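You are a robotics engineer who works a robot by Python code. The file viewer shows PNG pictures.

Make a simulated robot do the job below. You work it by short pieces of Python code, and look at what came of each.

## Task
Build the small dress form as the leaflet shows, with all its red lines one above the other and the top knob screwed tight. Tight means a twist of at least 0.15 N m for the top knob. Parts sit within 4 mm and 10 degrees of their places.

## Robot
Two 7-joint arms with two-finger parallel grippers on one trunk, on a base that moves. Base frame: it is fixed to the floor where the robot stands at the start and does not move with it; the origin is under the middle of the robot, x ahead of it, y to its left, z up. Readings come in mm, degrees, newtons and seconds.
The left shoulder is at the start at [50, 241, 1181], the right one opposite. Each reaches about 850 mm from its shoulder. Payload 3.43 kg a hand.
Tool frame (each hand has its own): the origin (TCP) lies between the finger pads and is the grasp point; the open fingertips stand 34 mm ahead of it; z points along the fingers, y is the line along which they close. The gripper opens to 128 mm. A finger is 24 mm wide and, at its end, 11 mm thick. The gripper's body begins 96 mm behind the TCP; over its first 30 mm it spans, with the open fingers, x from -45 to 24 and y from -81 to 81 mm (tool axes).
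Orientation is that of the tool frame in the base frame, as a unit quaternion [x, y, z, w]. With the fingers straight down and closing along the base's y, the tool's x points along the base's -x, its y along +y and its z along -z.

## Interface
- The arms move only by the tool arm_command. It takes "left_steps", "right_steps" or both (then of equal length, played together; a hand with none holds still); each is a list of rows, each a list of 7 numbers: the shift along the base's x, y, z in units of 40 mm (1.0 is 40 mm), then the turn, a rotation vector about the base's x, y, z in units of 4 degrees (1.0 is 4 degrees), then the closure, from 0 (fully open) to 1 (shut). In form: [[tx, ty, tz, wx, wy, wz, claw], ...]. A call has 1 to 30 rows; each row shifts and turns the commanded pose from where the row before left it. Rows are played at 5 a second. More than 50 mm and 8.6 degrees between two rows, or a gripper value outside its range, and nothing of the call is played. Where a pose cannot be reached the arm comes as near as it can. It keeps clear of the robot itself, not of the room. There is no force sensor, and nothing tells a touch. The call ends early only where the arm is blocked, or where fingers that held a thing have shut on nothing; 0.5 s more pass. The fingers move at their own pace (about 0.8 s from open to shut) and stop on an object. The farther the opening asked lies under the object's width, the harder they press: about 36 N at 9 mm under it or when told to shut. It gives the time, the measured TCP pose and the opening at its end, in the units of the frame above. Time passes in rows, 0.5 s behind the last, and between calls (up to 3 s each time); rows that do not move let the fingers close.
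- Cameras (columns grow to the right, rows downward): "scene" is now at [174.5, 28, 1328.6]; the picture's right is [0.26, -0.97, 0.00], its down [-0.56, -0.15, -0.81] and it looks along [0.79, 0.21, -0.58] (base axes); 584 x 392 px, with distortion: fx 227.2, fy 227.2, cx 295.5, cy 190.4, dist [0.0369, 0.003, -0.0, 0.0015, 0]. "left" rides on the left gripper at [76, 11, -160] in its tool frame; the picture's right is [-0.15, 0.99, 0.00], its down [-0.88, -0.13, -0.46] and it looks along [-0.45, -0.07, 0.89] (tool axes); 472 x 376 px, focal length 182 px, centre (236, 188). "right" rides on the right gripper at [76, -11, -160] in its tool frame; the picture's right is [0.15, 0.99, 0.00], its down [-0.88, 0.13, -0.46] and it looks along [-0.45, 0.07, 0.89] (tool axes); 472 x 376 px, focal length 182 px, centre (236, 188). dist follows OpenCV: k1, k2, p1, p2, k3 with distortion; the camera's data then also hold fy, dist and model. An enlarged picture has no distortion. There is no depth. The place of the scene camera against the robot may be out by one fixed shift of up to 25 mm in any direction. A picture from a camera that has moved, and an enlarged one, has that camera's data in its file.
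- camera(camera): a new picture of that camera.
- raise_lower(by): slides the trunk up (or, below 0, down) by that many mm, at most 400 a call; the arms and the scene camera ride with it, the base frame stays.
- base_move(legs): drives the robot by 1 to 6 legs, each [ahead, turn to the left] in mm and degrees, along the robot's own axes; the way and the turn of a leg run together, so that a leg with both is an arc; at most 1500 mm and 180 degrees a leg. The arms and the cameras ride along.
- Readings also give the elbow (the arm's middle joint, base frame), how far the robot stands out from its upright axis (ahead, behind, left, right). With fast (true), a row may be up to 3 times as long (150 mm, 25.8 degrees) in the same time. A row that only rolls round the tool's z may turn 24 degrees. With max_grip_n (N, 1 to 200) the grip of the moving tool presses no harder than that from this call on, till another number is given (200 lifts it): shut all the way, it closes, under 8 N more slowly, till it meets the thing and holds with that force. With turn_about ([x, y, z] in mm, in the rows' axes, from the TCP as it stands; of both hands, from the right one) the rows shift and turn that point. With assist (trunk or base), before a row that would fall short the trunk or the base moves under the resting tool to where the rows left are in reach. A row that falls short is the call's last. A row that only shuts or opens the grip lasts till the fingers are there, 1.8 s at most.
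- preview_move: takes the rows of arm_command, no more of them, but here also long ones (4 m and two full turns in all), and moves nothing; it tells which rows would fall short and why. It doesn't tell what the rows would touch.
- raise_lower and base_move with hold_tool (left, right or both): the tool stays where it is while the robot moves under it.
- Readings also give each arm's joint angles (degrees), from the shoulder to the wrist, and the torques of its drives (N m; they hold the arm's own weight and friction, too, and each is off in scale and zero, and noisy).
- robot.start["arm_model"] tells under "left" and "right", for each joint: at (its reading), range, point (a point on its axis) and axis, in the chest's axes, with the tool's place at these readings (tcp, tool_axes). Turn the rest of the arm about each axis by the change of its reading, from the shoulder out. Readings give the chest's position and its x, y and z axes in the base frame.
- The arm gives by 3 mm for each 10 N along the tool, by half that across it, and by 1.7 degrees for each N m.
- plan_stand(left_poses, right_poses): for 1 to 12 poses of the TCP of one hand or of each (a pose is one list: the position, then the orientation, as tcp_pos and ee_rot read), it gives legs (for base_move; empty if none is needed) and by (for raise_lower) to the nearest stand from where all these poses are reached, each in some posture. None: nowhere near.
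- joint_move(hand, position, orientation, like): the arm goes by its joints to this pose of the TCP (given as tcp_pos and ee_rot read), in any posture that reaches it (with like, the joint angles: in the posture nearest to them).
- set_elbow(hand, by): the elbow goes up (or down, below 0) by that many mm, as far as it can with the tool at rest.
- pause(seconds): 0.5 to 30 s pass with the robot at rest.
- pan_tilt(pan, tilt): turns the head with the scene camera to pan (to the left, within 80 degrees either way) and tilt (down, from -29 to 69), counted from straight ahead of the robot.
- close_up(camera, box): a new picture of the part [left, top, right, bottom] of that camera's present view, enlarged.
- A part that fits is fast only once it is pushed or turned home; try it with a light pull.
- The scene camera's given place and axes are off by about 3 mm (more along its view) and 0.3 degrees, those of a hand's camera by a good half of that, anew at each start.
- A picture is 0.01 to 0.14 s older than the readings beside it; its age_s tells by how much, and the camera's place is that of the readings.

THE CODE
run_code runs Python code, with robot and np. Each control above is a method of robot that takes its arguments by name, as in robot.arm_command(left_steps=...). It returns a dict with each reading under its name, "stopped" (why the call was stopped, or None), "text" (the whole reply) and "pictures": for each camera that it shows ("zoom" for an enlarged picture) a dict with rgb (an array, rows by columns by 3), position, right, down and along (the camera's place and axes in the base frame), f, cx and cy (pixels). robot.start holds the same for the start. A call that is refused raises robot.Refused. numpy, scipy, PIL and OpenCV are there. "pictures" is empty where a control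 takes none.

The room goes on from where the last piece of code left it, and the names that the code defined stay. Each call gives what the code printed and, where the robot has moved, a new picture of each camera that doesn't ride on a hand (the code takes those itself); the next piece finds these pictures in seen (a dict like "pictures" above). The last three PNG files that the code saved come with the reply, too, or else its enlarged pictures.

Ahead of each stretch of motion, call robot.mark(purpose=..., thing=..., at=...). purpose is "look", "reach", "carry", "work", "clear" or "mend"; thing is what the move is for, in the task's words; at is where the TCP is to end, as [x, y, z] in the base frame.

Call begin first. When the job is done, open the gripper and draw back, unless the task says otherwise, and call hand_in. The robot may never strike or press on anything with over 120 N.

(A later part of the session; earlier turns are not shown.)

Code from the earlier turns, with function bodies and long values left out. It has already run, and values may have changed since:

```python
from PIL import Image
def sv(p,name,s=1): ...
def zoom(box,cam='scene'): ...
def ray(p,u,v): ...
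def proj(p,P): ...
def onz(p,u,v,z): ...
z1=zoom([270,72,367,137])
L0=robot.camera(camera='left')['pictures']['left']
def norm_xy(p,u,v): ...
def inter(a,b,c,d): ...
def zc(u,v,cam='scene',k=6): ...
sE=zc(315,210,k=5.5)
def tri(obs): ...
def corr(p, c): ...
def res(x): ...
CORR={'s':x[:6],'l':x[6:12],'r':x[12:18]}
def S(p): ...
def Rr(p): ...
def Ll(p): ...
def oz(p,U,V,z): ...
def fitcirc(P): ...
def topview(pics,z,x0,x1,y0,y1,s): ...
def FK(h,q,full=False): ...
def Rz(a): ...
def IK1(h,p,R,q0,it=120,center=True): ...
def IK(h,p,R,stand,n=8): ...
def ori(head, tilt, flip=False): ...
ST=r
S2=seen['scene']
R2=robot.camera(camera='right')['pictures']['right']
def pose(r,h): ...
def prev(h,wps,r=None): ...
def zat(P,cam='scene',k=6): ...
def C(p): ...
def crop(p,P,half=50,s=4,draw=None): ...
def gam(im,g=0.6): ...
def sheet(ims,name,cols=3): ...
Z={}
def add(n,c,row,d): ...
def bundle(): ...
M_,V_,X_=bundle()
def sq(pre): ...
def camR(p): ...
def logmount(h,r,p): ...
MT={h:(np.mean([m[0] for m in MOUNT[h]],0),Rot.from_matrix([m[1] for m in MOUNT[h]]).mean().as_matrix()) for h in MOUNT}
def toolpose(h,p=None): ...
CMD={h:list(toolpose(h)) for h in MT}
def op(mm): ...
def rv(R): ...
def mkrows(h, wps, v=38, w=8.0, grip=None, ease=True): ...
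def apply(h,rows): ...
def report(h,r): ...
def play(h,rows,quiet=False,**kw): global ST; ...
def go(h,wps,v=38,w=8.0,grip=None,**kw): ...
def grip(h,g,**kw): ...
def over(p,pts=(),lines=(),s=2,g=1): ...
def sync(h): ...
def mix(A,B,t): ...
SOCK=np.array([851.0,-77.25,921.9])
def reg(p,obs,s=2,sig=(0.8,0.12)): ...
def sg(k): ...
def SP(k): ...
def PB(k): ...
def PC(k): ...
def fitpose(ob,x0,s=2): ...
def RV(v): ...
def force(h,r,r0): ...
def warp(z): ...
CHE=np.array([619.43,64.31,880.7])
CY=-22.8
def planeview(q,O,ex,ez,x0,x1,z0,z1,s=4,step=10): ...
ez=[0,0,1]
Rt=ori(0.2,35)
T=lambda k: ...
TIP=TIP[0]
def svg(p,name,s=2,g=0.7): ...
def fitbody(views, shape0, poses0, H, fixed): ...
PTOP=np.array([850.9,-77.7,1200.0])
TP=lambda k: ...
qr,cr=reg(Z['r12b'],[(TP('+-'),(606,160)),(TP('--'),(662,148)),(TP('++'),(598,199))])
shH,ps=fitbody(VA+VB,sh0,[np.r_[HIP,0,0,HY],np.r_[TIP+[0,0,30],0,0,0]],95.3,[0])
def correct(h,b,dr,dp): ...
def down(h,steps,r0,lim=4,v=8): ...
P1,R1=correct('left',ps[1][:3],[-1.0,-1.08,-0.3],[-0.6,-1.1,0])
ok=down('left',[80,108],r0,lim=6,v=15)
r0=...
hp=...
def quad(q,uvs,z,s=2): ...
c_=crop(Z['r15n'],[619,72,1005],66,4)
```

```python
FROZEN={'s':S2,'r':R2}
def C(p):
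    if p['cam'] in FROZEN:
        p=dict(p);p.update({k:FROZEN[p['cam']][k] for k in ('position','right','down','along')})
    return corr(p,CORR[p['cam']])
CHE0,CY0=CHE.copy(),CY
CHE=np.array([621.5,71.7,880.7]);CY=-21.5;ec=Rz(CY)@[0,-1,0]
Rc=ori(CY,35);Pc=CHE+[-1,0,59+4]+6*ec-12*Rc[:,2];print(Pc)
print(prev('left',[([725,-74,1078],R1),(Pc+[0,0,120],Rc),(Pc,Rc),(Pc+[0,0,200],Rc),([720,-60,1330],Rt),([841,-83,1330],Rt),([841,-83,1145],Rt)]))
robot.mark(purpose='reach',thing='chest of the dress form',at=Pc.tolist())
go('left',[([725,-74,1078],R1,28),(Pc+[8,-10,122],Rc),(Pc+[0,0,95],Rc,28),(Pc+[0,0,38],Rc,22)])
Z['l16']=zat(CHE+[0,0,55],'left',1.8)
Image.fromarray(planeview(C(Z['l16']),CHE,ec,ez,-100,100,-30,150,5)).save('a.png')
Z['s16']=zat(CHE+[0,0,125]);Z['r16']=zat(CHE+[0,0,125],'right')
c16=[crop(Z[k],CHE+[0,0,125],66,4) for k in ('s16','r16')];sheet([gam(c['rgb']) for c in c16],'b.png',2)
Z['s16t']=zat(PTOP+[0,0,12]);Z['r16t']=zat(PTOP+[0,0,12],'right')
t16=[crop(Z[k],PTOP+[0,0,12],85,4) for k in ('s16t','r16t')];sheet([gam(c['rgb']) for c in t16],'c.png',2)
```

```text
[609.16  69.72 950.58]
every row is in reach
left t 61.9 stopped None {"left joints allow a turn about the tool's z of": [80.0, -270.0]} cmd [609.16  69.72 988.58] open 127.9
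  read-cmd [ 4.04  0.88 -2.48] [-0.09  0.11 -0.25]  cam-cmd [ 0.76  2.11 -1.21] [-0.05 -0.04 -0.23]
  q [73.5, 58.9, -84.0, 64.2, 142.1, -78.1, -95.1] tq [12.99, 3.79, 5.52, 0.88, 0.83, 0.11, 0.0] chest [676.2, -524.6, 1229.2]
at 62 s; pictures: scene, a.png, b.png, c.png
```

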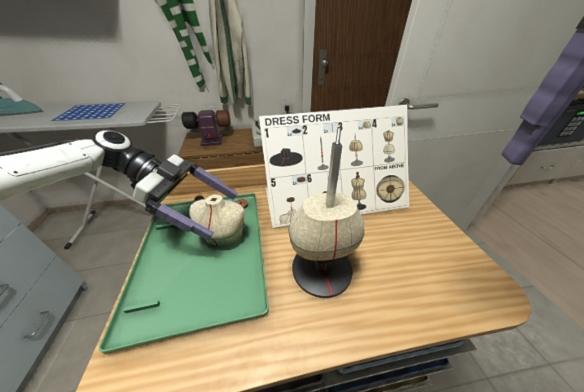

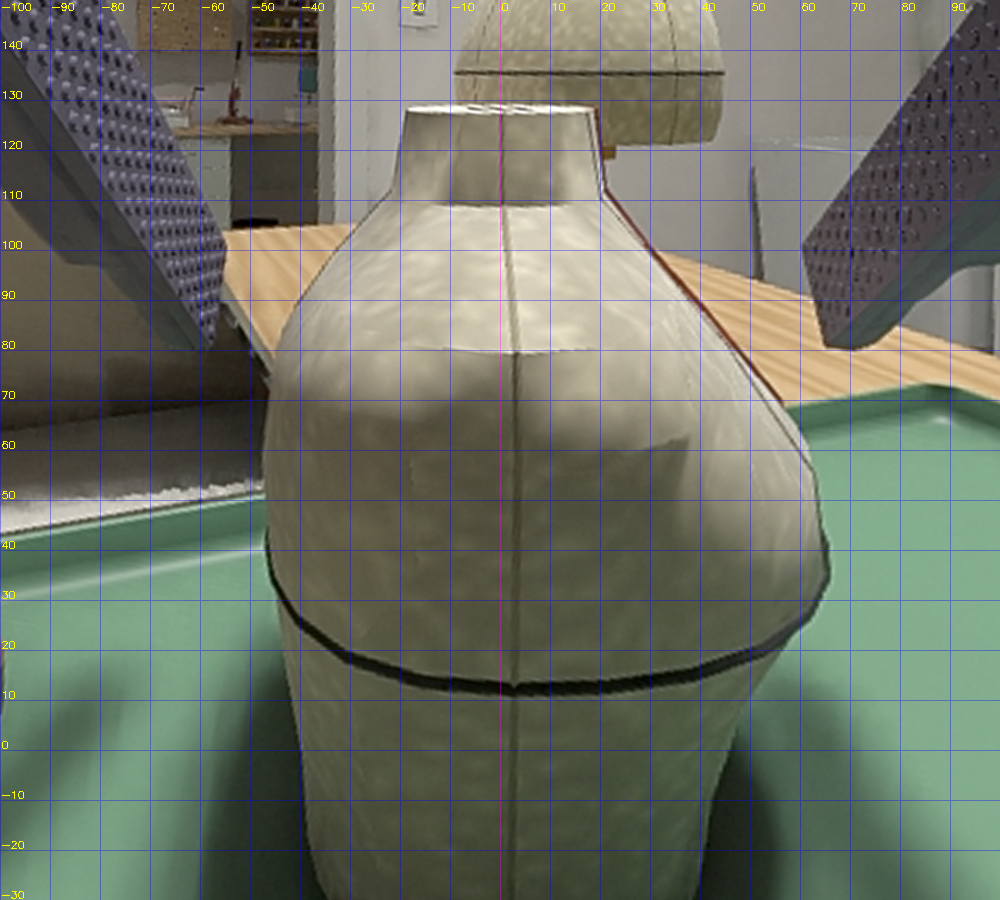

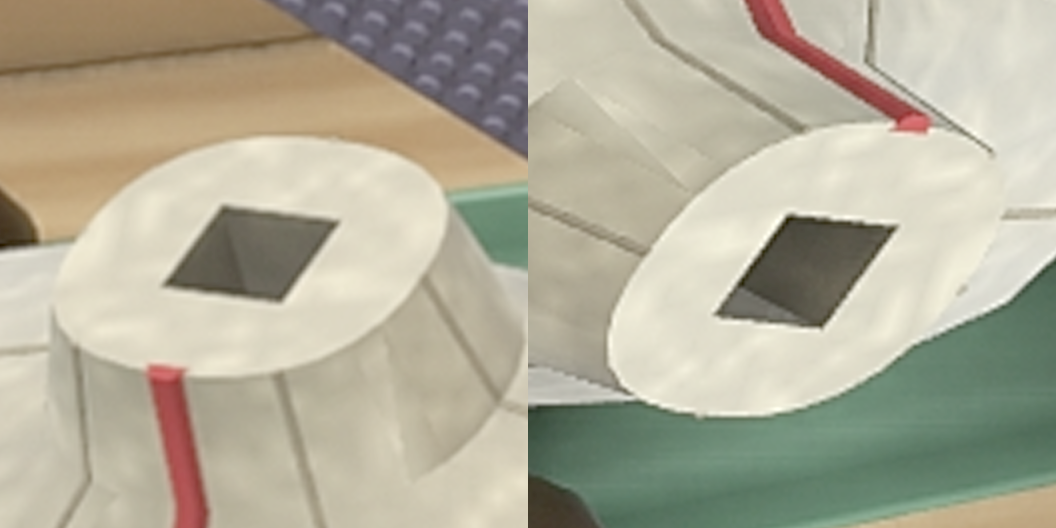

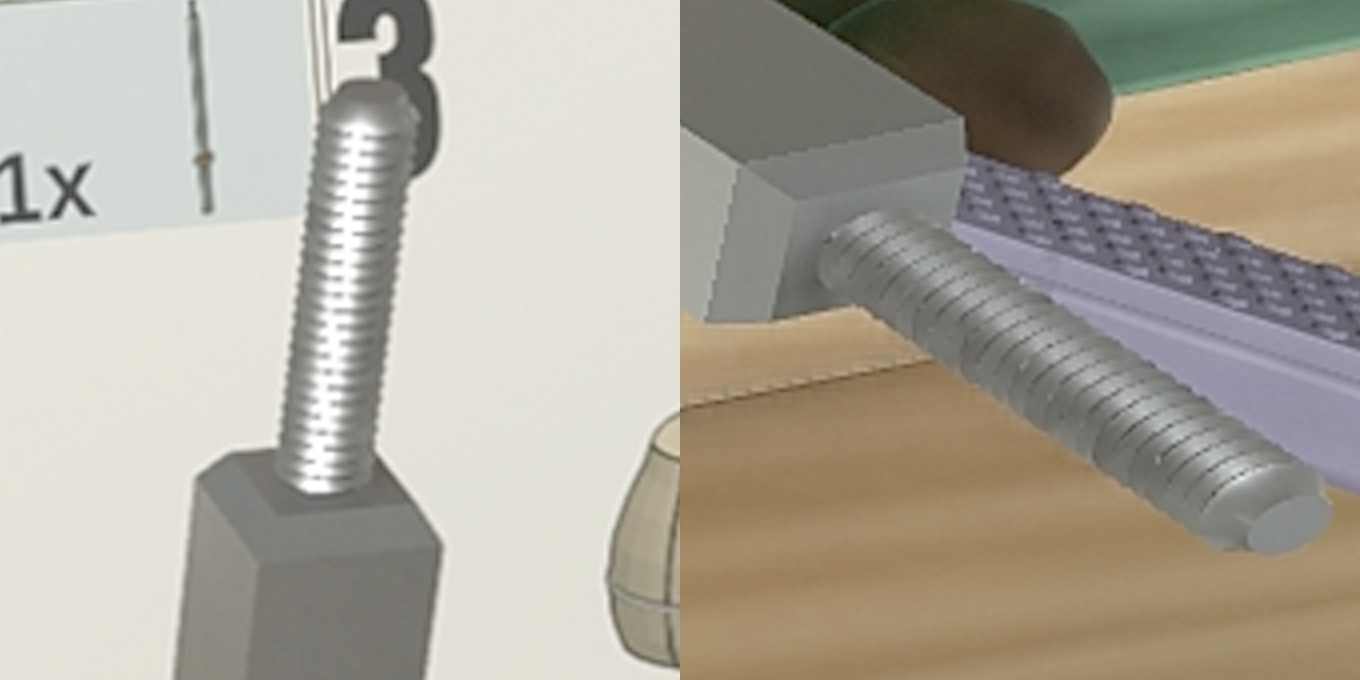

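```python
N=lambda k:sg(k)*6.42
xn=fitpose([(C(c16[0]),N(k),*uv) for k,uv in {'-+':(222,204),'++':(342,220),'+-':(283,304),'--':(161,287)}.items()]+[(C(c16[1]),N(k),uv[0]-528,uv[1]) for k,uv in {'--':(900,225),'-+':(823,329),'++':(712,316),'+-':(788,213)}.items()],CHE+[0,0,125],s=1);print(xn)
xt=fitpose([(C(t16[0]),T(k),*uv) for k,uv in {'--':(260,565),'+-':(443,542),'-+':(196,478)}.items()]+[(C(t16[1]),T(k),uv[0]-680,uv[1]) for k,uv in {'+-':(739,164),'--':(965,117),'++':(705,322)}.items()],PTOP,s=1);print(xt,tri([(C(t16[0]),742,178),(C(t16[1]),1216,1052)]))
Z['s16w']=zat(CHE+[0,0,60],'scene',4.5)
go('left',[(Pc+0.8*ec,Rc)],v=14)
grip('left',op(85))
Z['l17']=zat(CHE+[0,0,55],'left',1.8)
Image.fromarray(planeview(C(Z['l17']),CHE,ec,ez,-100,100,-50,130,5)).save('a.png')
Z['s17']=zat(CHE+[0,0,125]);Z['r17']=zat(CHE+[0,0,125],'right')
c17=[crop(Z[k],CHE+[0,0,125],66,4) for k in ('s17','r17')];sheet([gam(c['rgb']) for c in c17],'b.png',2)
```

```text
rms 1.722130547234661
[ 620.66   72.45 1006.38    0.01    0.15  -22.45]
rms 1.2438964310446894
[ 851.    -77.47 1200.44   -0.77   -0.04    0.46] (array([ 851.08,  -77.26, 1227.79]), array([0.02, 0.02]))
left t 63.1 stopped None {"left joints allow a turn about the tool's z of": [80.0, -280.0]} cmd [608.86  68.98 950.58] open 127.9
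  read-cmd [ 2.74  3.22 -1.58] [-0.02 -0.06 -0.21]  cam-cmd [-0.15  1.12 -1.33] [-0.05  0.   -0.21]
  q [69.0, 56.8, -83.2, 60.7, 142.1, -76.9, -99.4] tq [12.17, 4.65, 5.4, 0.89, 0.77, -0.02, 0.02] chest [676.2, -524.6, 1229.2]
left t 64.0 stopped None {"left joints allow a turn about the tool's z of": [80.0, -280.0]} cmd [608.86  68.98 950.58] open 98.9
  read-cmd [ 2.84  3.22 -1.98] [-0.02 -0.06 -0.21]  cam-cmd [ 0.03  1.06 -1.62] [-0.06  0.   -0.23]
  q [68.9, 56.8, -83.1, 60.7, 142.0, -76.9, -99.4] tq [12.38, 4.21, 5.81, 0.48, 0.92, -0.15, -0.03] chest [676.1, -524.6, 1229.2]
at 64 s; pictures: scene, a.png, b.png
```

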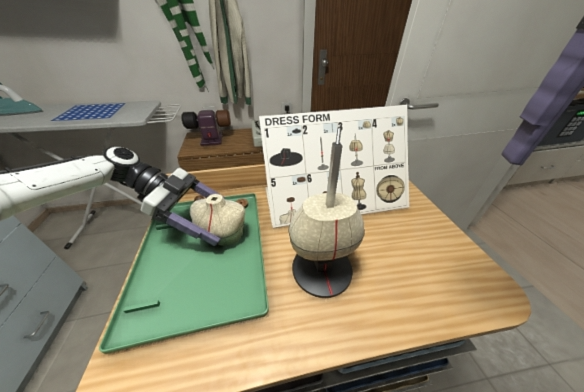

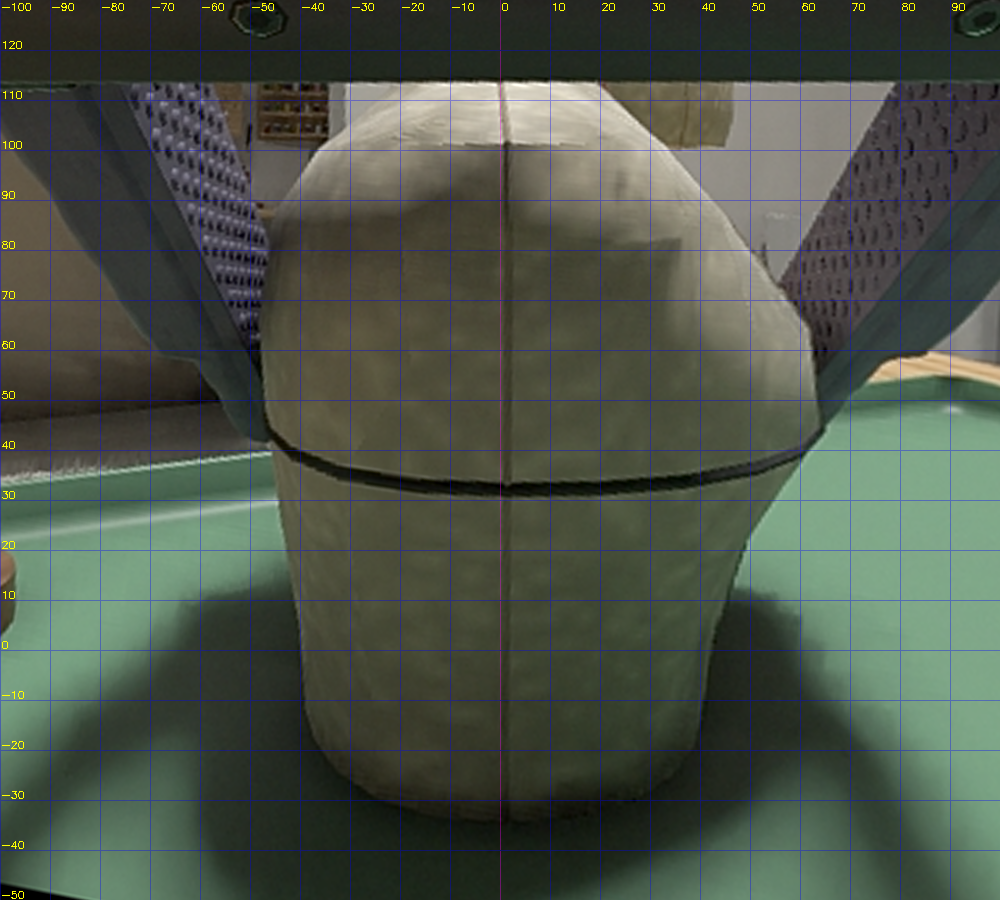

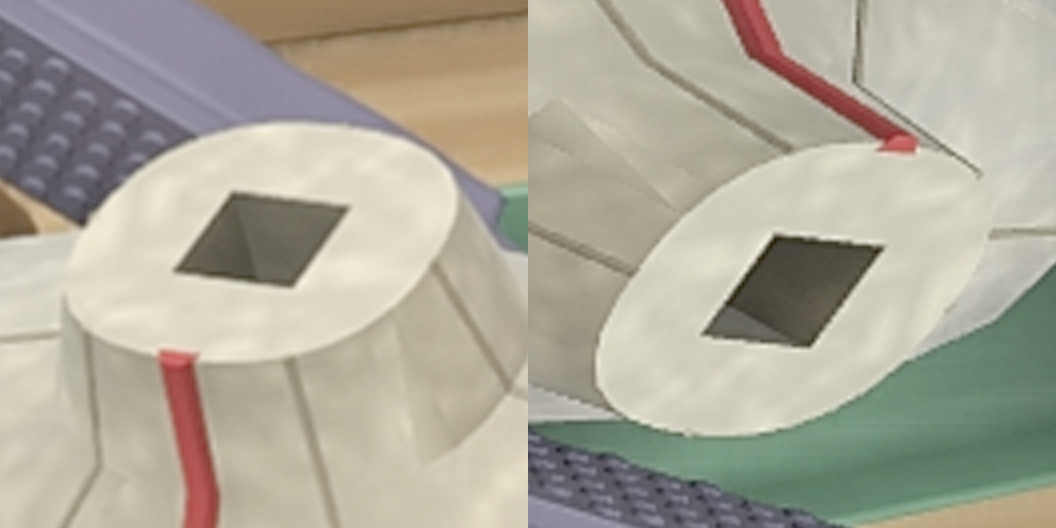

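```python
PTOP=np.array([851.0,-77.4,1200.3]);TIP=np.array([851.05,-77.3,1227.8])
CHE1=np.array([620.66,72.45,880.7]);CY1=-22.45
ct=Rc.T@(CHE1-CMD['left'][0]);Rt2=RV([1.0,0,0])@ori(0.9,35)
Pt=TIP+[0,0,27]-Rt2@ct;print(Pt)
robot.mark(purpose='carry',thing='chest of the dress form',at=(Pt-[0,0,177]).tolist())
P0=CMD['left'][0].copy()
go('left',[(P0+[0,0,25],Rc,14),(P0+[5,-5,150],Rc,32),([700,-45,Pt[2]-20],mix(Rc,Rt2,.8)),([765,Pt[1]+5,Pt[2]],Rt2,30),(Pt,Rt2,24)])
Z['s18']=zat(TIP+[0,0,100],'scene',2.6);Z['s18b']=zat(TIP+[0,0,15],'scene',4);Z['l18']=zat(TIP+[0,0,45],'left',2.0);Z['r18']=zat(TIP+[25,0,30],'right',3)
svg(Z['s18'],'a.png');svg(Z['l18'],'b.png');svg(Z['r18'],'c.png')
```

```text
[ 841.47  -86.23 1324.54]
left t 68.3 stopped None {"left joints allow a turn about the tool's z of": [170.0, -200.0]} cmd [ 841.47  -86.23 1324.54] open 98.7
  read-cmd [-0.27 -0.47 -1.84] [-0.19  0.24 -0.22]  cam-cmd [-0.7   0.12 -1.68] [-0.19  0.   -0.09]
  q [116.9, 44.0, -80.7, 103.2, 116.1, -56.7, -0.1] tq [11.36, 0.19, 6.55, -2.83, -0.04, 1.33, 0.0] chest [676.1, -524.1, 1228.4]
at 68 s; pictures: scene, a.png, b.png, c.png
```

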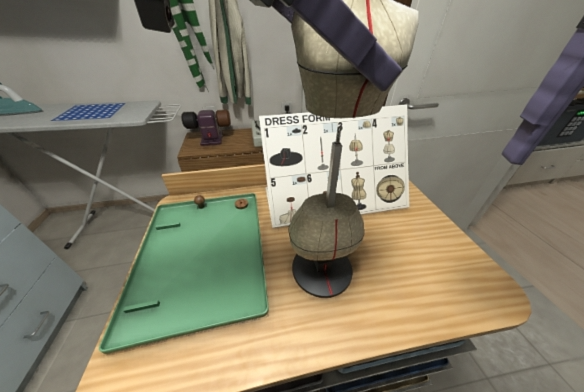

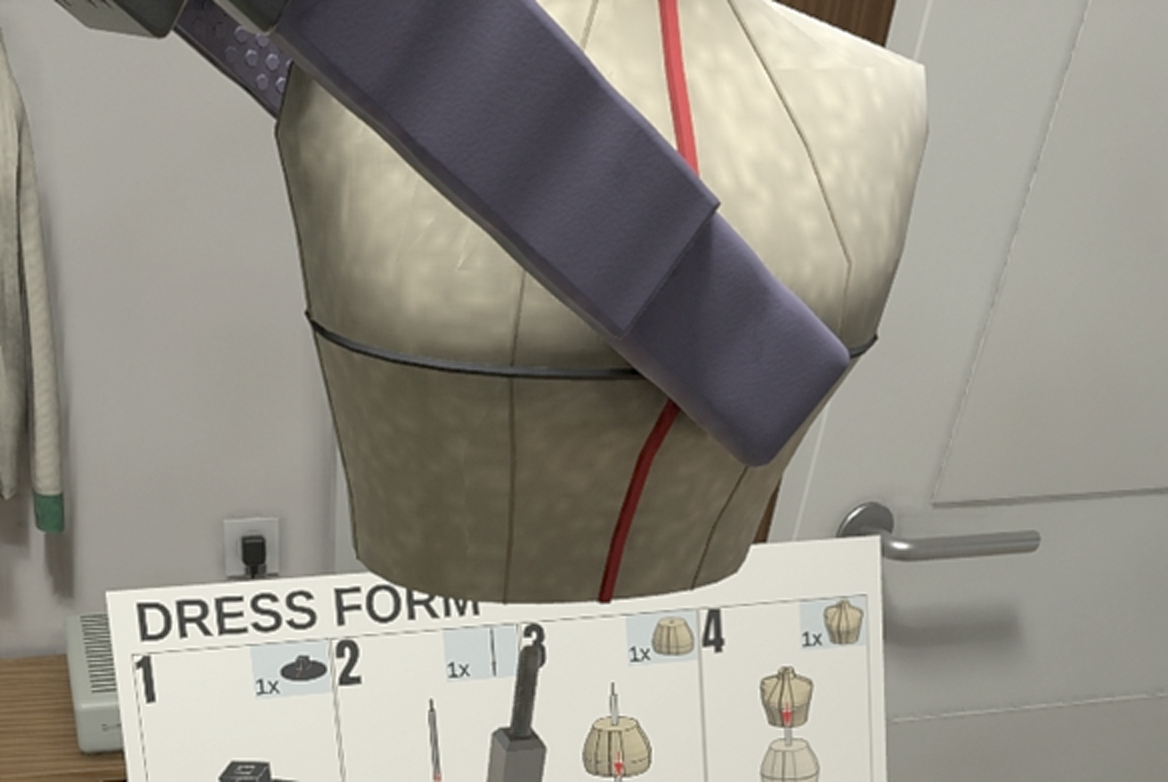

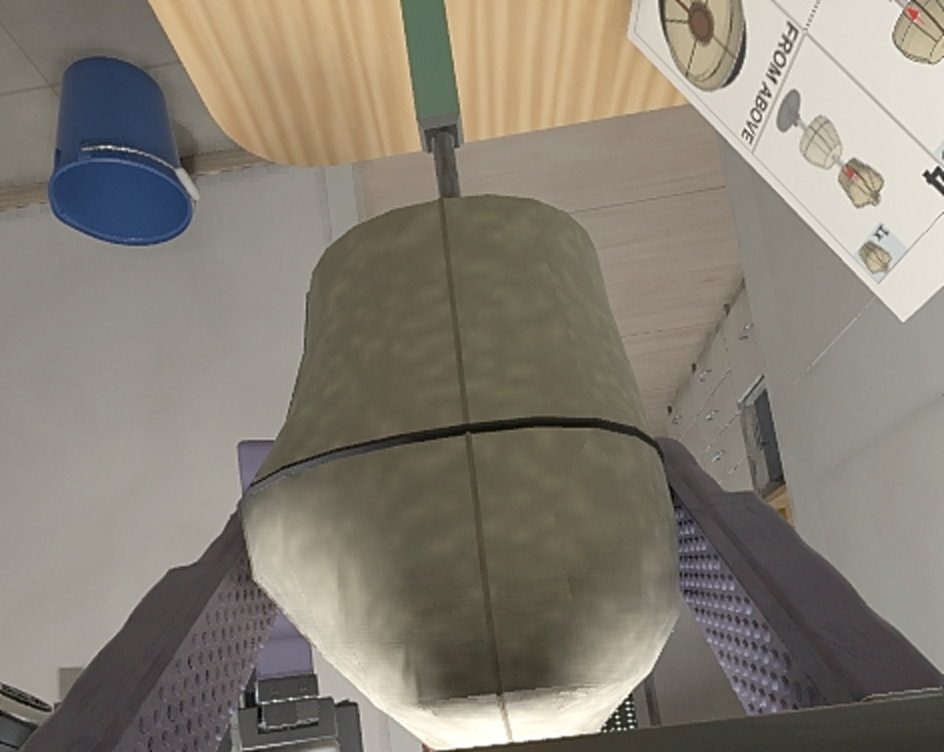

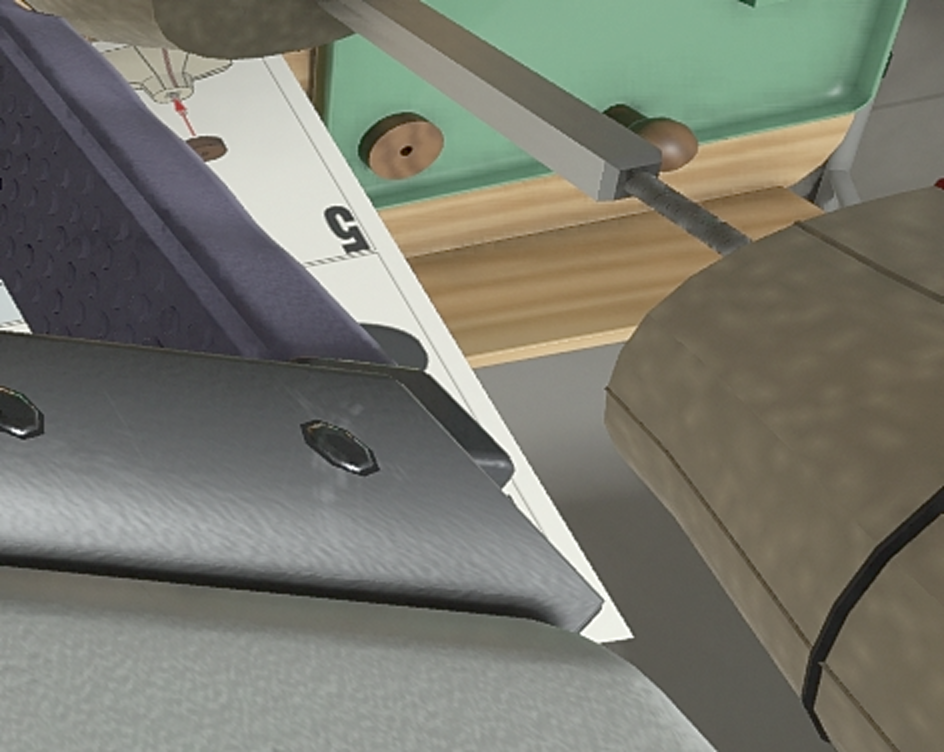

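```python
svg(Z['s18b'],'a.png');svg(Z['s','chestW'],'b.png');svg(Z['r','chestW'],'c.png')
for n,P in (('cap',[670.6,183,890]),('knob',[549,200,905])):
    for c in ('scene','right'): Z[c[0]+'18',n]=zat(P,c)
```

```text
at 68 s; pictures: a.png, b.png, c.png
```

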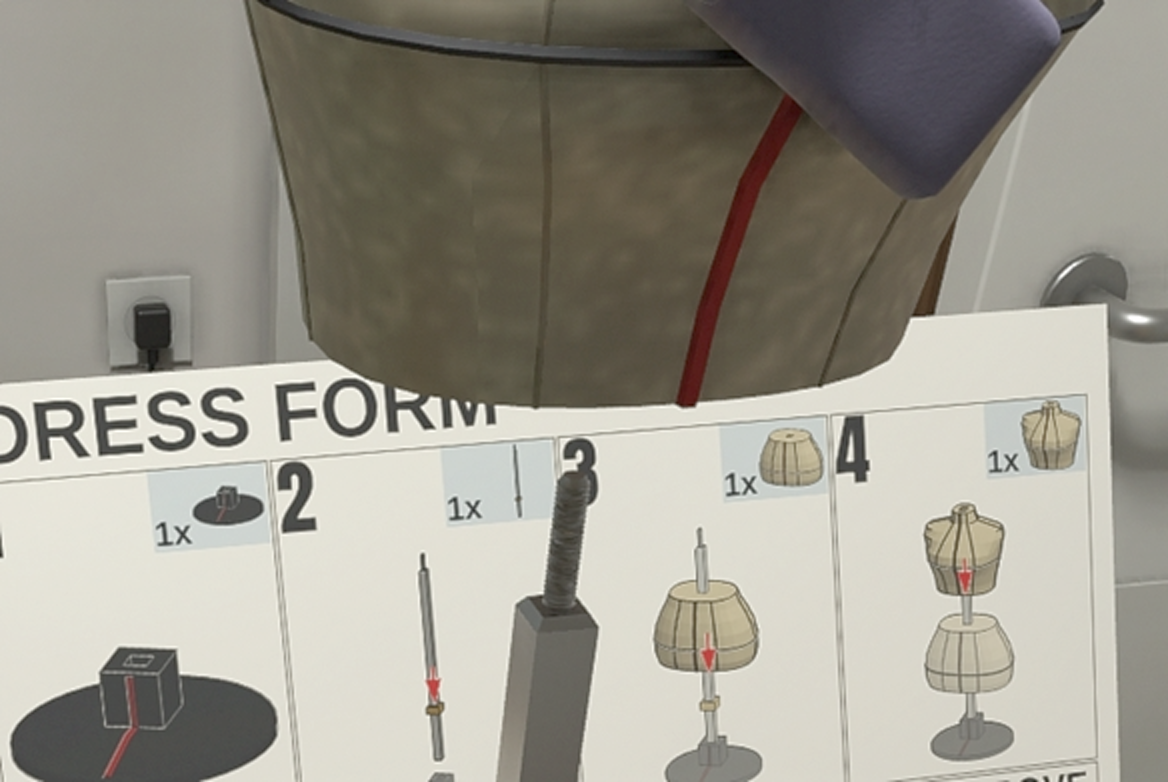

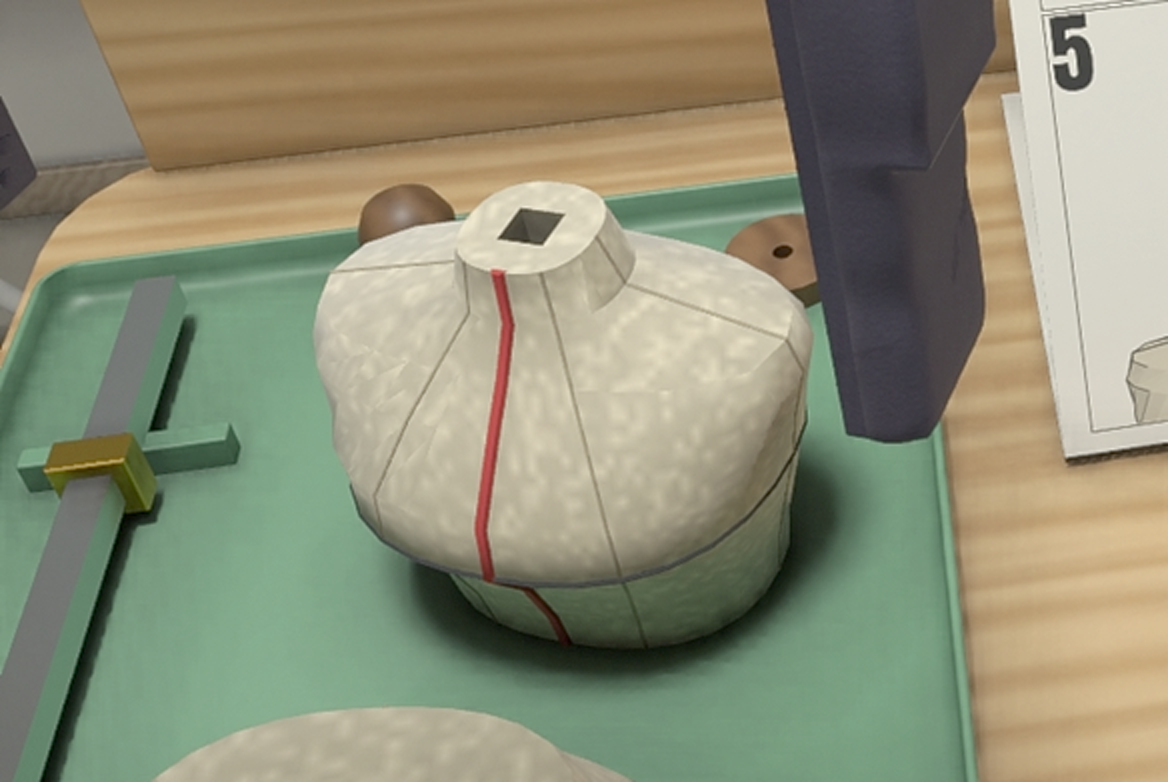

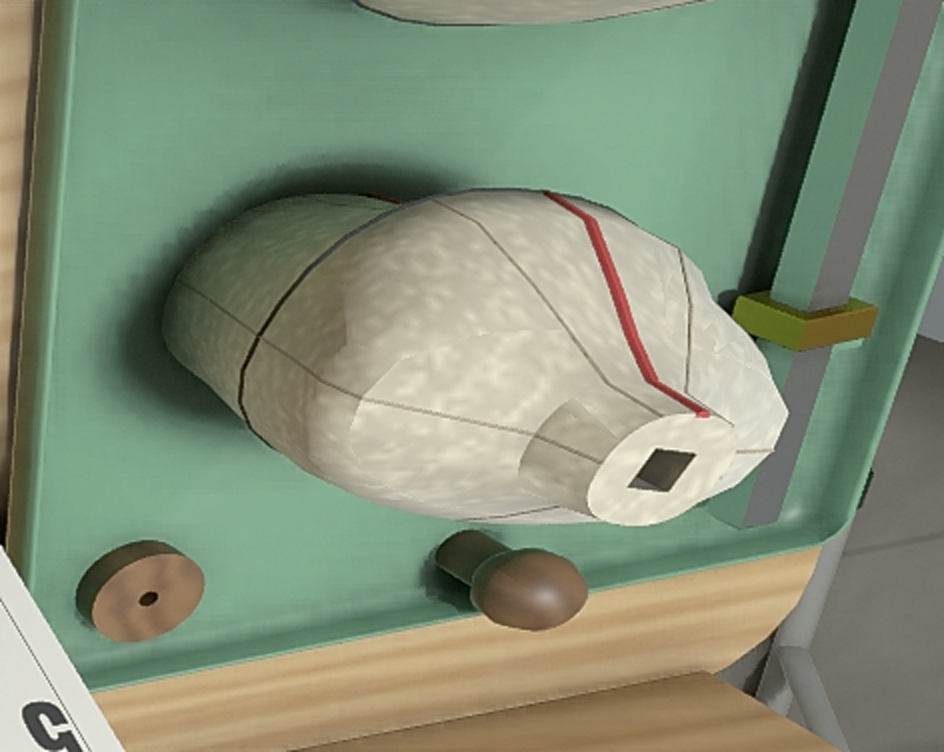

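```python
qs,cs=reg(Z['s18b'],[(TP('--'),(537,636)),(TP('+-'),(598,627)),(TP('-+'),(515,606))])
ql,cl=reg(Z['l18'],[(TP('--'),(417,120)),(TP('-+'),(459,113))])
qr,cr=reg(Z['r18'],[(TP('+-'),(605,162)),(TP('--'),(661,150)),(TP('++'),(597,201))])
VA=[(0,C(Z['s','chestW']),{'R0':(567,643),'P+0':(647,647),'P+b':(622,581),'S+s':(786,337),'S-s':(333,271),'P-k':(375,496)}),
(0,C(Z['r','chestW']),{'S+0':(177,281),'S+b':(259,336),'S+s':(360,399),'S-s':(775,451),'P+k':(478,223),'P+b':(431,199)}),
(0,corr(sE,M_['s0']),{'S-0':(561,671),'P-0':(750,673),'S-b':(540,538),'S-s':(537,391),'P-b':(809,571)})]
VB=[(1,qs,{'S-0':(311,339),'P-0':(536,407),'R0':(686,406),'P+0':(820,386),'P-b':(545,52)}),(1,corr(C(Z['s18']),cs),{'P+k':(850,261)}),
(1,ql,{'S-0':(442,199),'S-b':(467,428),'S-s':(502,693)}),(1,qr,{'P+0':(797,222),'S+0':(607,388),'S+b':(815,657)})]
sh0={'a0':49.3,'p0':23,'q0':34.6,'f0':37.1,'ab':61,'pb':27,'qb':55,'zb':52,'as':66,'zs':96,'pk':28,'qk':52,'zk':68}
shC,ps=fitbody(VA+VB,sh0,[np.r_[CHE0,0,0,CY0],np.r_[TIP+[0,0,27],0,0,0]],125,[0])
print(ps,ps[1][:3]-TIP)
```

```text
reg s [-0.    0.21 -0.01 -0.03 -0.    0.03] 1.9
reg l [-0.59 -0.19 -0.23  0.03 -0.05 -0.03] 1.1
reg r [-0.11 -0.09  0.07  0.01 -0.02 -0.  ] 0.3
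   0 s S-s [-1.52 -0.2 ]
   1 l S-s [-0.46 -1.88]
rms 0.4859055472592872 {'a0': 49.1, 'p0': 23.0, 'q0': 34.8, 'f0': 37.6, 'ab': 61.2, 'pb': 34.0, 'qb': 51.2, 'zb': 52.1, 'as': 66.3, 'zs': 97.8, 'pk': 32.6, 'qk': 49.6, 'zk': 68.7} sd [0.26 0.27 0.18 0.24 0.16 0.32]
[[ 619.43   64.28  880.69    0.      0.    -22.79]
 [ 851.    -79.06 1255.38    0.55    0.5     0.1 ]] [-0.05 -1.76 27.58]
at 68 s; pictures: none, as the robot has not moved
```

```python
P1,R1=correct('left',ps[1][:3],[-0.5,-0.5,0.2],[0.05,1.7,0])
go('left',[(P1-[0,0,10],R1,7),(P1-[0,0,37],R1,8)]);r0=ST
ok=down('left',[28],r0,v=7)
if ok: ok=down('left',[104],r0,lim=6,v=15)
if ok:
    r0=ST;down('left',[9,2.5,2.5],r0,lim=4,v=4)
Z['s19']=zat(PTOP+[0,0,-100],'scene',2.2);svg(Z['s19'],'a.png')
Z['s19t']=zat(PTOP+[0,0,12]);Z['r19t']=zat(PTOP+[0,0,12],'right')
sheet([over(Z[k],[TIP],s=1.3) for k in ('s19t','r19t')],'b.png',2)
k18=[crop(Z[c+'18',n],P,90,3) for n,P in (('cap',[670.6,183,890]),('knob',[549,200,905])) for c in 'sr'];sheet([gam(c['rgb']) for c in k18],'c.png',2)
```

```text
left t 69.8 stopped None {"left joints allow a turn about the tool's z of": [170.0, -200.0]} cmd [ 840.94  -83.96 1287.51] open 98.7
  read-cmd [ 1.86  1.36 -2.91] [0.2  0.07 0.04]  cam-cmd [ 0.2   0.6  -0.51] [0.27 0.06 0.1 ]
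  q [114.1, 46.4, -83.6, 108.1, 112.7, -51.4, 0.8] tq [12.55, 0.21, 6.95, -3.09, 0.03, 1.21, -0.07] chest [674.7, -525.2, 1230.0]
[ 840.94  -83.96 1259.51] [ 1.86 -0.54 -2.51] [ 1.19 -1.14 -2.27] F [ 0.36 -0.37 -0.37] [11.76, 0.49, 7.0, -2.52, -0.01, 1.25, 0.0]
[ 840.94  -83.96 1155.51] [ 1.56  0.46 -1.51] [ 1.12 -0.08 -1.08] F [-1.23 -1.56 -0.95] [11.85, 0.12, 6.51, -1.65, -0.22, 0.89, -0.13]
[ 840.94  -83.96 1146.51] [ 2.66  0.36 -1.11] [0.05 0.07 1.52] F [ 1.3   0.66 -2.42] [10.48, 0.08, 5.68, -1.63, -0.41, 0.6, -0.12]
[ 840.94  -83.96 1144.01] [2.36 0.06 1.09] [-0.34 -0.34  3.67] F [ 2.15  0.47 -6.91] [8.7, -0.52, 3.76, -0.96, -0.56, -0.17, -0.15]
at 75 s; pictures: scene, a.png, b.png, c.png
```

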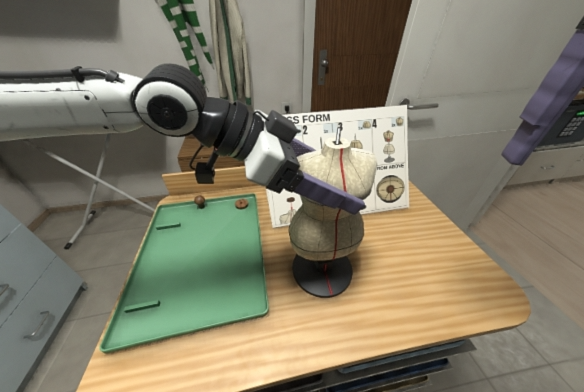

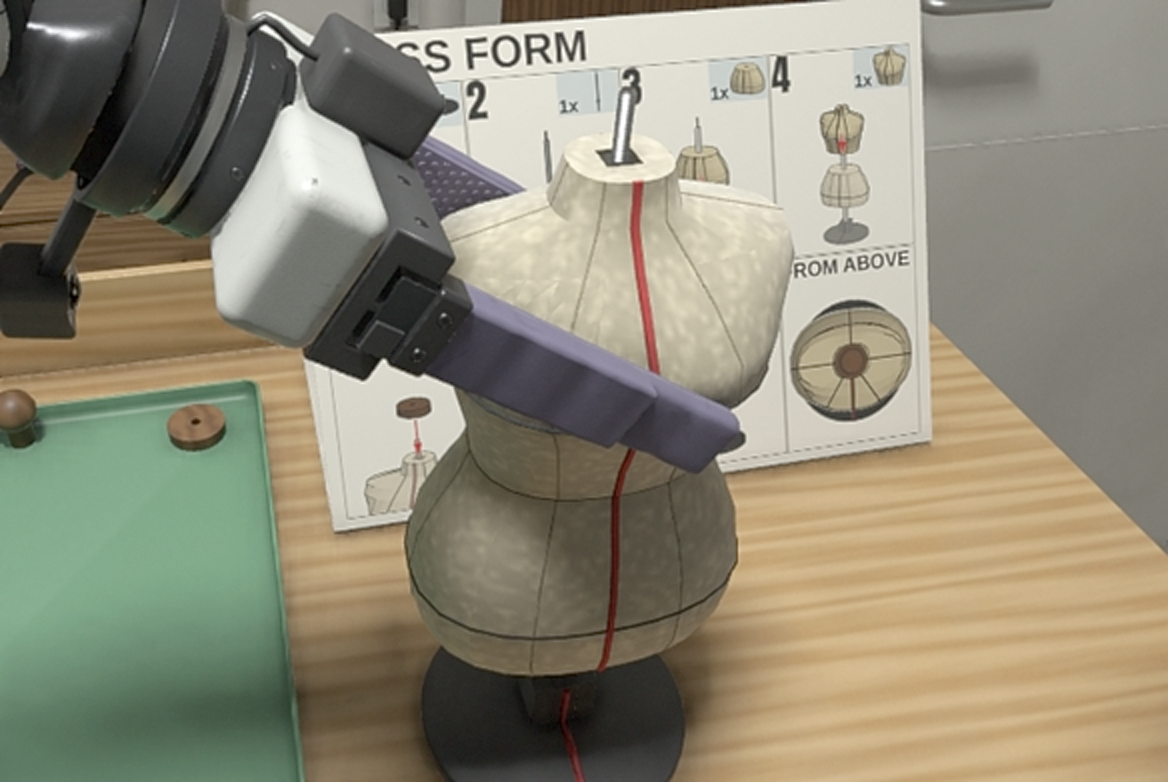

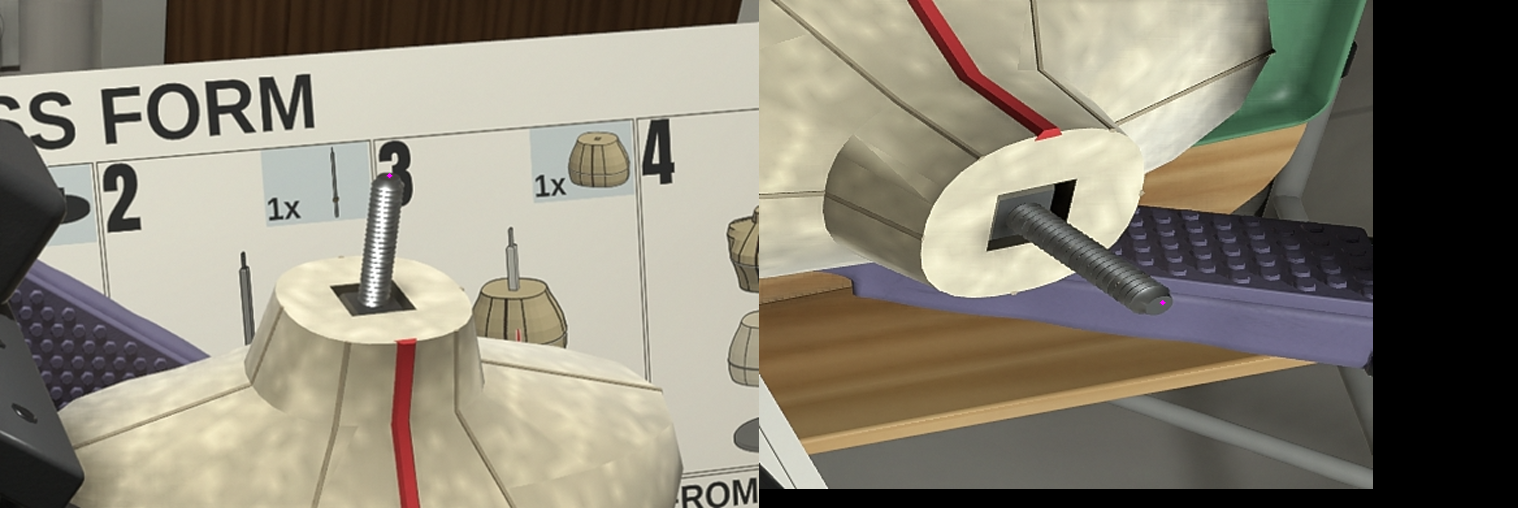

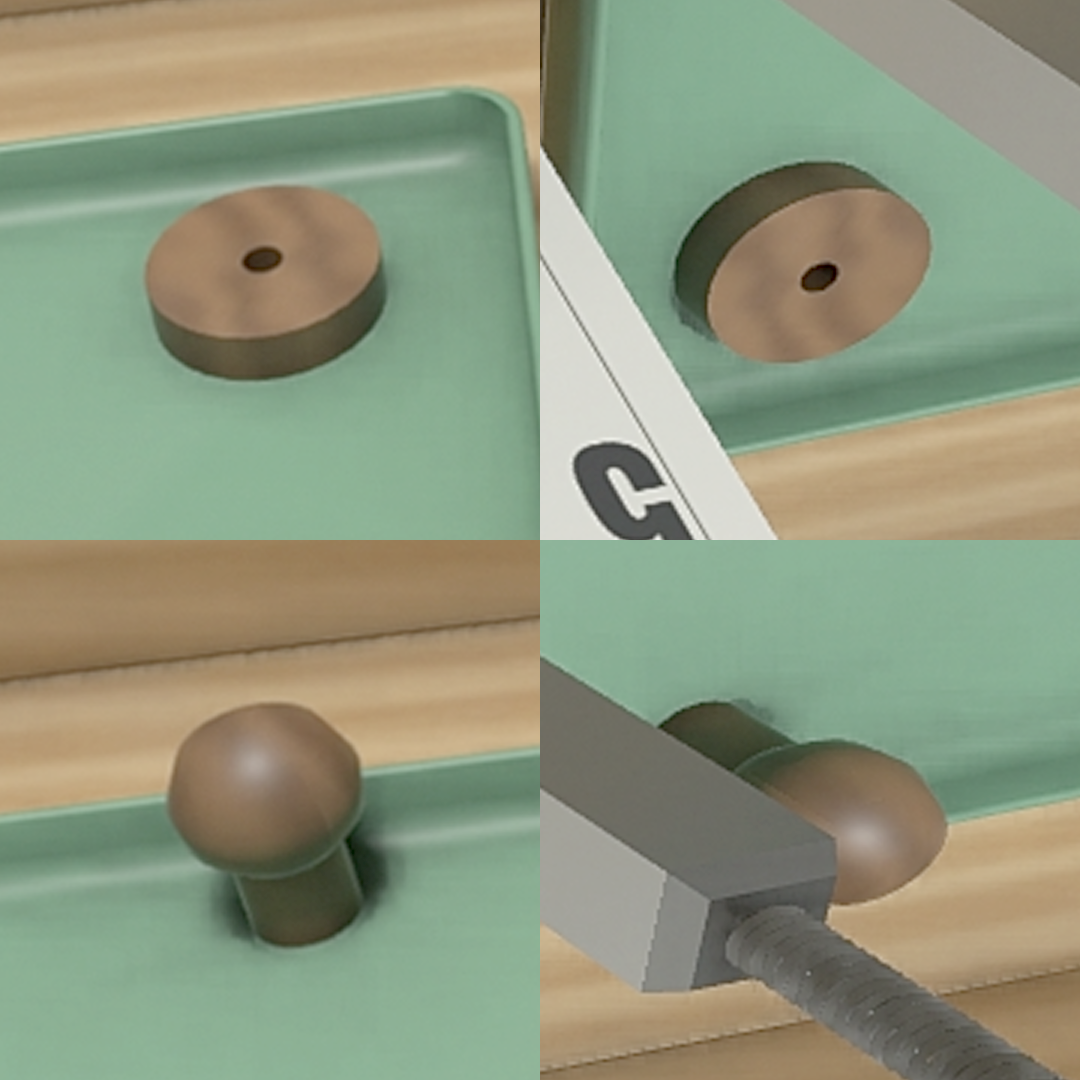

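```python
CAP=tri([(C(k18[0]),524,518),(C(k18[1]),558,552)]);print(CAP);CAP=CAP[0]
print('cap top circle',fitcirc([onz(C(k18[0]),u,v,CAP[2]) for u,v in [(146,275),(180,217),(285,184),(365,213),(381,250),(340,307),(245,337),(170,320)]]))
for z in (878,879,880,881): print(z,onz(C(k18[0]),250,379,z)-CAP)
KF=fitcirc([onz(C(k18[2]),u,v-540,880.7) for u,v in [(255,928),(272,942),(298,947),(330,941),(352,926),(361,908)]]);print('knob foot',KF)
print(tri([(C(k18[2]),530,500),(C(k18[3]),590,564)]))
sheet([planeview(C(Z['s18','cap']),[CAP[0],CAP[1],894],[1,0,0],[0,1,0],-70,70,-70,70,4),planeview(C(Z['r18','cap']),[CAP[0],CAP[1],894],[1,0,0],[0,1,0],-70,70,-70,70,4),
planeview(C(Z['s18','knob']),[*KF[0],894],[1,0,0],[0,1,0],-70,70,-70,70,4),planeview(C(Z['l3','cap']),[*X_['cap'][:2],894],[1,0,0],[0,1,0],-70,70,-70,70,4)],'a.png',2)
svg(Z['l3','knob'],'b.png')
```

```text
(array([669.43, 184.07, 891.39]), array([0.53, 0.53]))
cap top circle (array([669.38, 184.81]), np.float64(19.944345159369274), np.float64(0.1661614803319384))
878 [ -4.41 -14.58 -13.39]
879 [ -4.28 -15.7  -12.39]
880 [ -4.15 -16.83 -11.39]
881 [ -4.02 -17.95 -10.39]
knob foot (array([549.25, 200.9 ]), np.float64(8.730786890652109), np.float64(0.26739226962824697))
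(array([549.61, 198.43, 910.69]), array([0.02, 0.02]))
at 75 s; pictures: a.png, b.png
```

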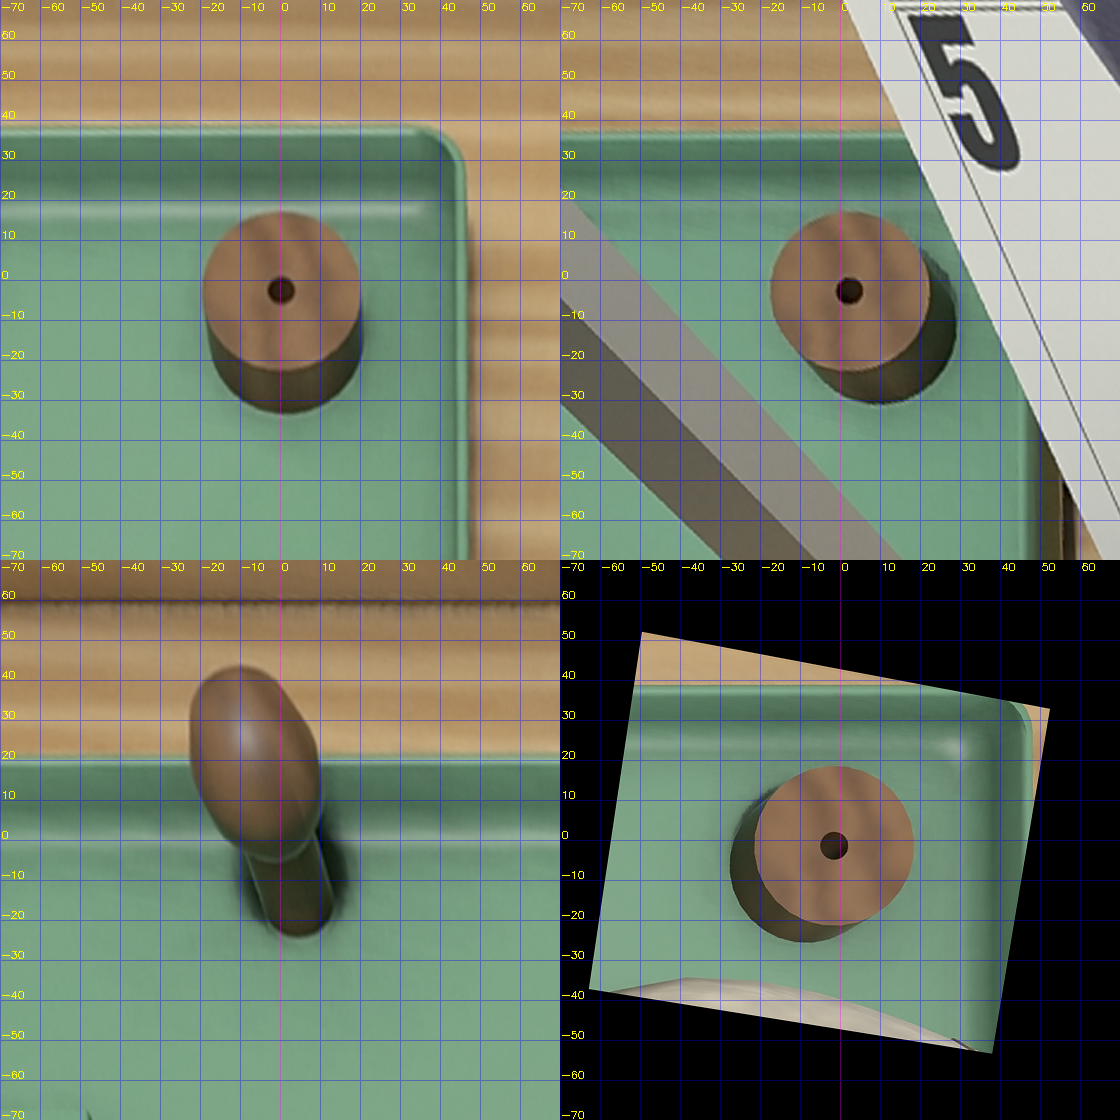

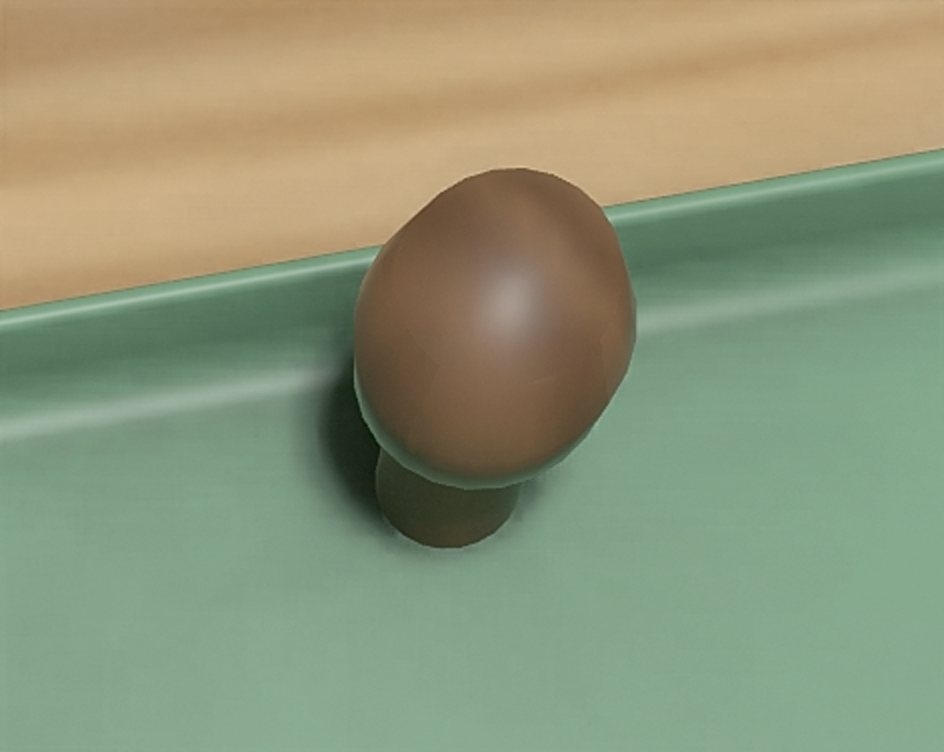

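```python
print('leaflet corner',oz(C(Z['s','chestW']),1066,459,879),oz(C(Z['s','chestW']),1003,94,879))
Rk=ori(88,90);Pk=np.array([CAP[0]-1,CAP[1],880.7+34+3+4])
way=[([728,-84,1195],R1,28),([665,-15,1170],mix(R1,Rk,.35)),([655,160,1030],mix(R1,Rk,.92)),(Pk+[0,0,50],Rk,28),(Pk+[0,0,18],Rk,18)]
print(prev('left',[w[:2] for w in way]+[(Pk,Rk),([660,150,1100],Rk),([740,0,1280],Rk),([851,-77,1275],Rk),([851,-77,1240],Rk)]))
```

```text
leaflet corner [752.67  72.57 879.  ] [752.09 264.32 879.  ]
every row is in reach
at 75 s; pictures: scene
```

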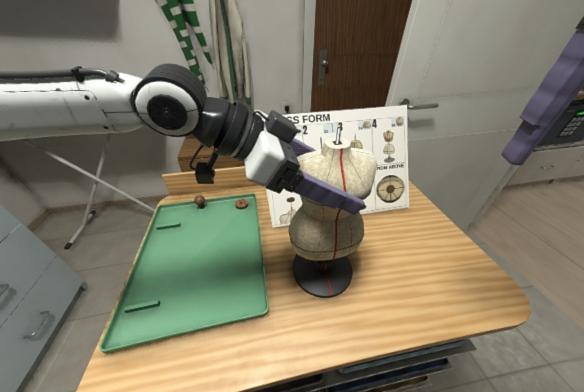

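```python
tc=dict(position=MT['left'][0],right=MT['left'][1][:,0],down=MT['left'][1][:,1],along=MT['left'][1][:,2],f=L0['f'],cx=236,cy=188)
print('rail',oz(tc,185,493,-96),oz(tc,757,431,-96))
def onx(p,U,V,x):
    o,d=ray(p,U/2,V/2);return o+d*(x-o[0])/d[0]
for x in (20,24,28): print('housing',x,onx(tc,838,514,x),onx(tc,943,617,x),onx(tc,112,580,x),onx(tc,0,670,x))
print('finger tips',oz(tc,425,329,34),oz(tc,514,315,34),oz(tc,410,330,34),oz(tc,532,315,34))
print('leaflet TL',onx(corr(z1,M_['s0']),114,420,752.5))
```

```text
rail [ 23.99 -62.49 -96.  ] [ 22.85  64.14 -96.  ]
housing 20 [  20.     64.59 -115.3 ] [  20.     63.41 -131.42] [  20.    -66.04 -114.05] [  20.    -71.47 -128.42]
housing 24 [  24.     60.83 -118.4 ] [  24.     59.73 -133.36] [  24.    -60.43 -117.23] [  24.    -65.47 -130.57]
housing 28 [  28.     57.07 -121.49] [  28.     56.06 -135.29] [  28.    -54.81 -120.42] [  28.    -59.47 -132.72]
finger tips [ 11.48 -24.15  34.  ] [12.25 25.59 34.  ] [ 12.13 -32.54  34.  ] [10.81 35.31 34.  ]
leaflet TL [ 752.5   221.4  1141.77]
at 75 s; pictures: none, as the robot has not moved
```

```python
Rk=ori(62,82);Pk=np.array([CAP[0]-0.5,CAP[1]-0.5,0])-30*Rk[:,2];Pk[2]=922;print(Pk)
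robot.mark(purpose='clear',thing='chest of the dress form',at=[728,-84,1195])
go('left',[(CMD['left'][0]+[0,0,3.5],R1)],quiet=True)
grip('left',0.,quiet=True)
robot.mark(purpose='reach',thing='neck cap',at=Pk.tolist())
way=[([728,-84,1195],R1,28),([660,-15,1170],mix(R1,Rk,.35)),([645,155,1030],mix(R1,Rk,.95)),(Pk+[0,0,50],Rk,28),(Pk+[0,0,18],Rk,18)]
rows=mkrows('left',way)
for w in rows[5:]: w[6]=op(49)
play('left',rows)
for c in ('scene','left','right'): Z[c[0]+'20']=zat(CAP+[0,0,5],c,3.5 if c=='left' else 6)
Image.fromarray(over(Z['l20'],[CAP],g=.7)).save('a.png');Image.fromarray(over(Z['s20'],[CAP],g=.7)).save('b.png')
Z['s20t']=zat(PTOP+[0,0,12]);Z['r20t']=zat(PTOP+[0,0,12],'right')
t20=[crop(Z[k],PTOP+[0,0,14],85,4) for k in ('s20t','r20t')];sheet([gam(c['rgb']) for c in t20],'c.png',2)
```

```text
[666.97 179.88 922.  ]
left t 80.1 stopped None {"left joints allow a turn about the tool's z of": [190.0, -150.0]} cmd [666.97 179.88 940.  ] open 49.0
  read-cmd [ 1.33  1.42 -1.5 ] [-0.06 -0.33  0.  ]  cam-cmd [ 2.32  0.37 -1.02] [ 0.08 -0.29  0.05]
  q [90.3, 29.9, -104.3, 51.6, 97.0, -71.3, 16.9] tq [16.76, 1.2, 4.89, -1.57, -0.02, 0.23, -0.02] chest [675.4, -524.1, 1228.4]
at 80 s; pictures: scene, a.png, b.png, c.png
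```

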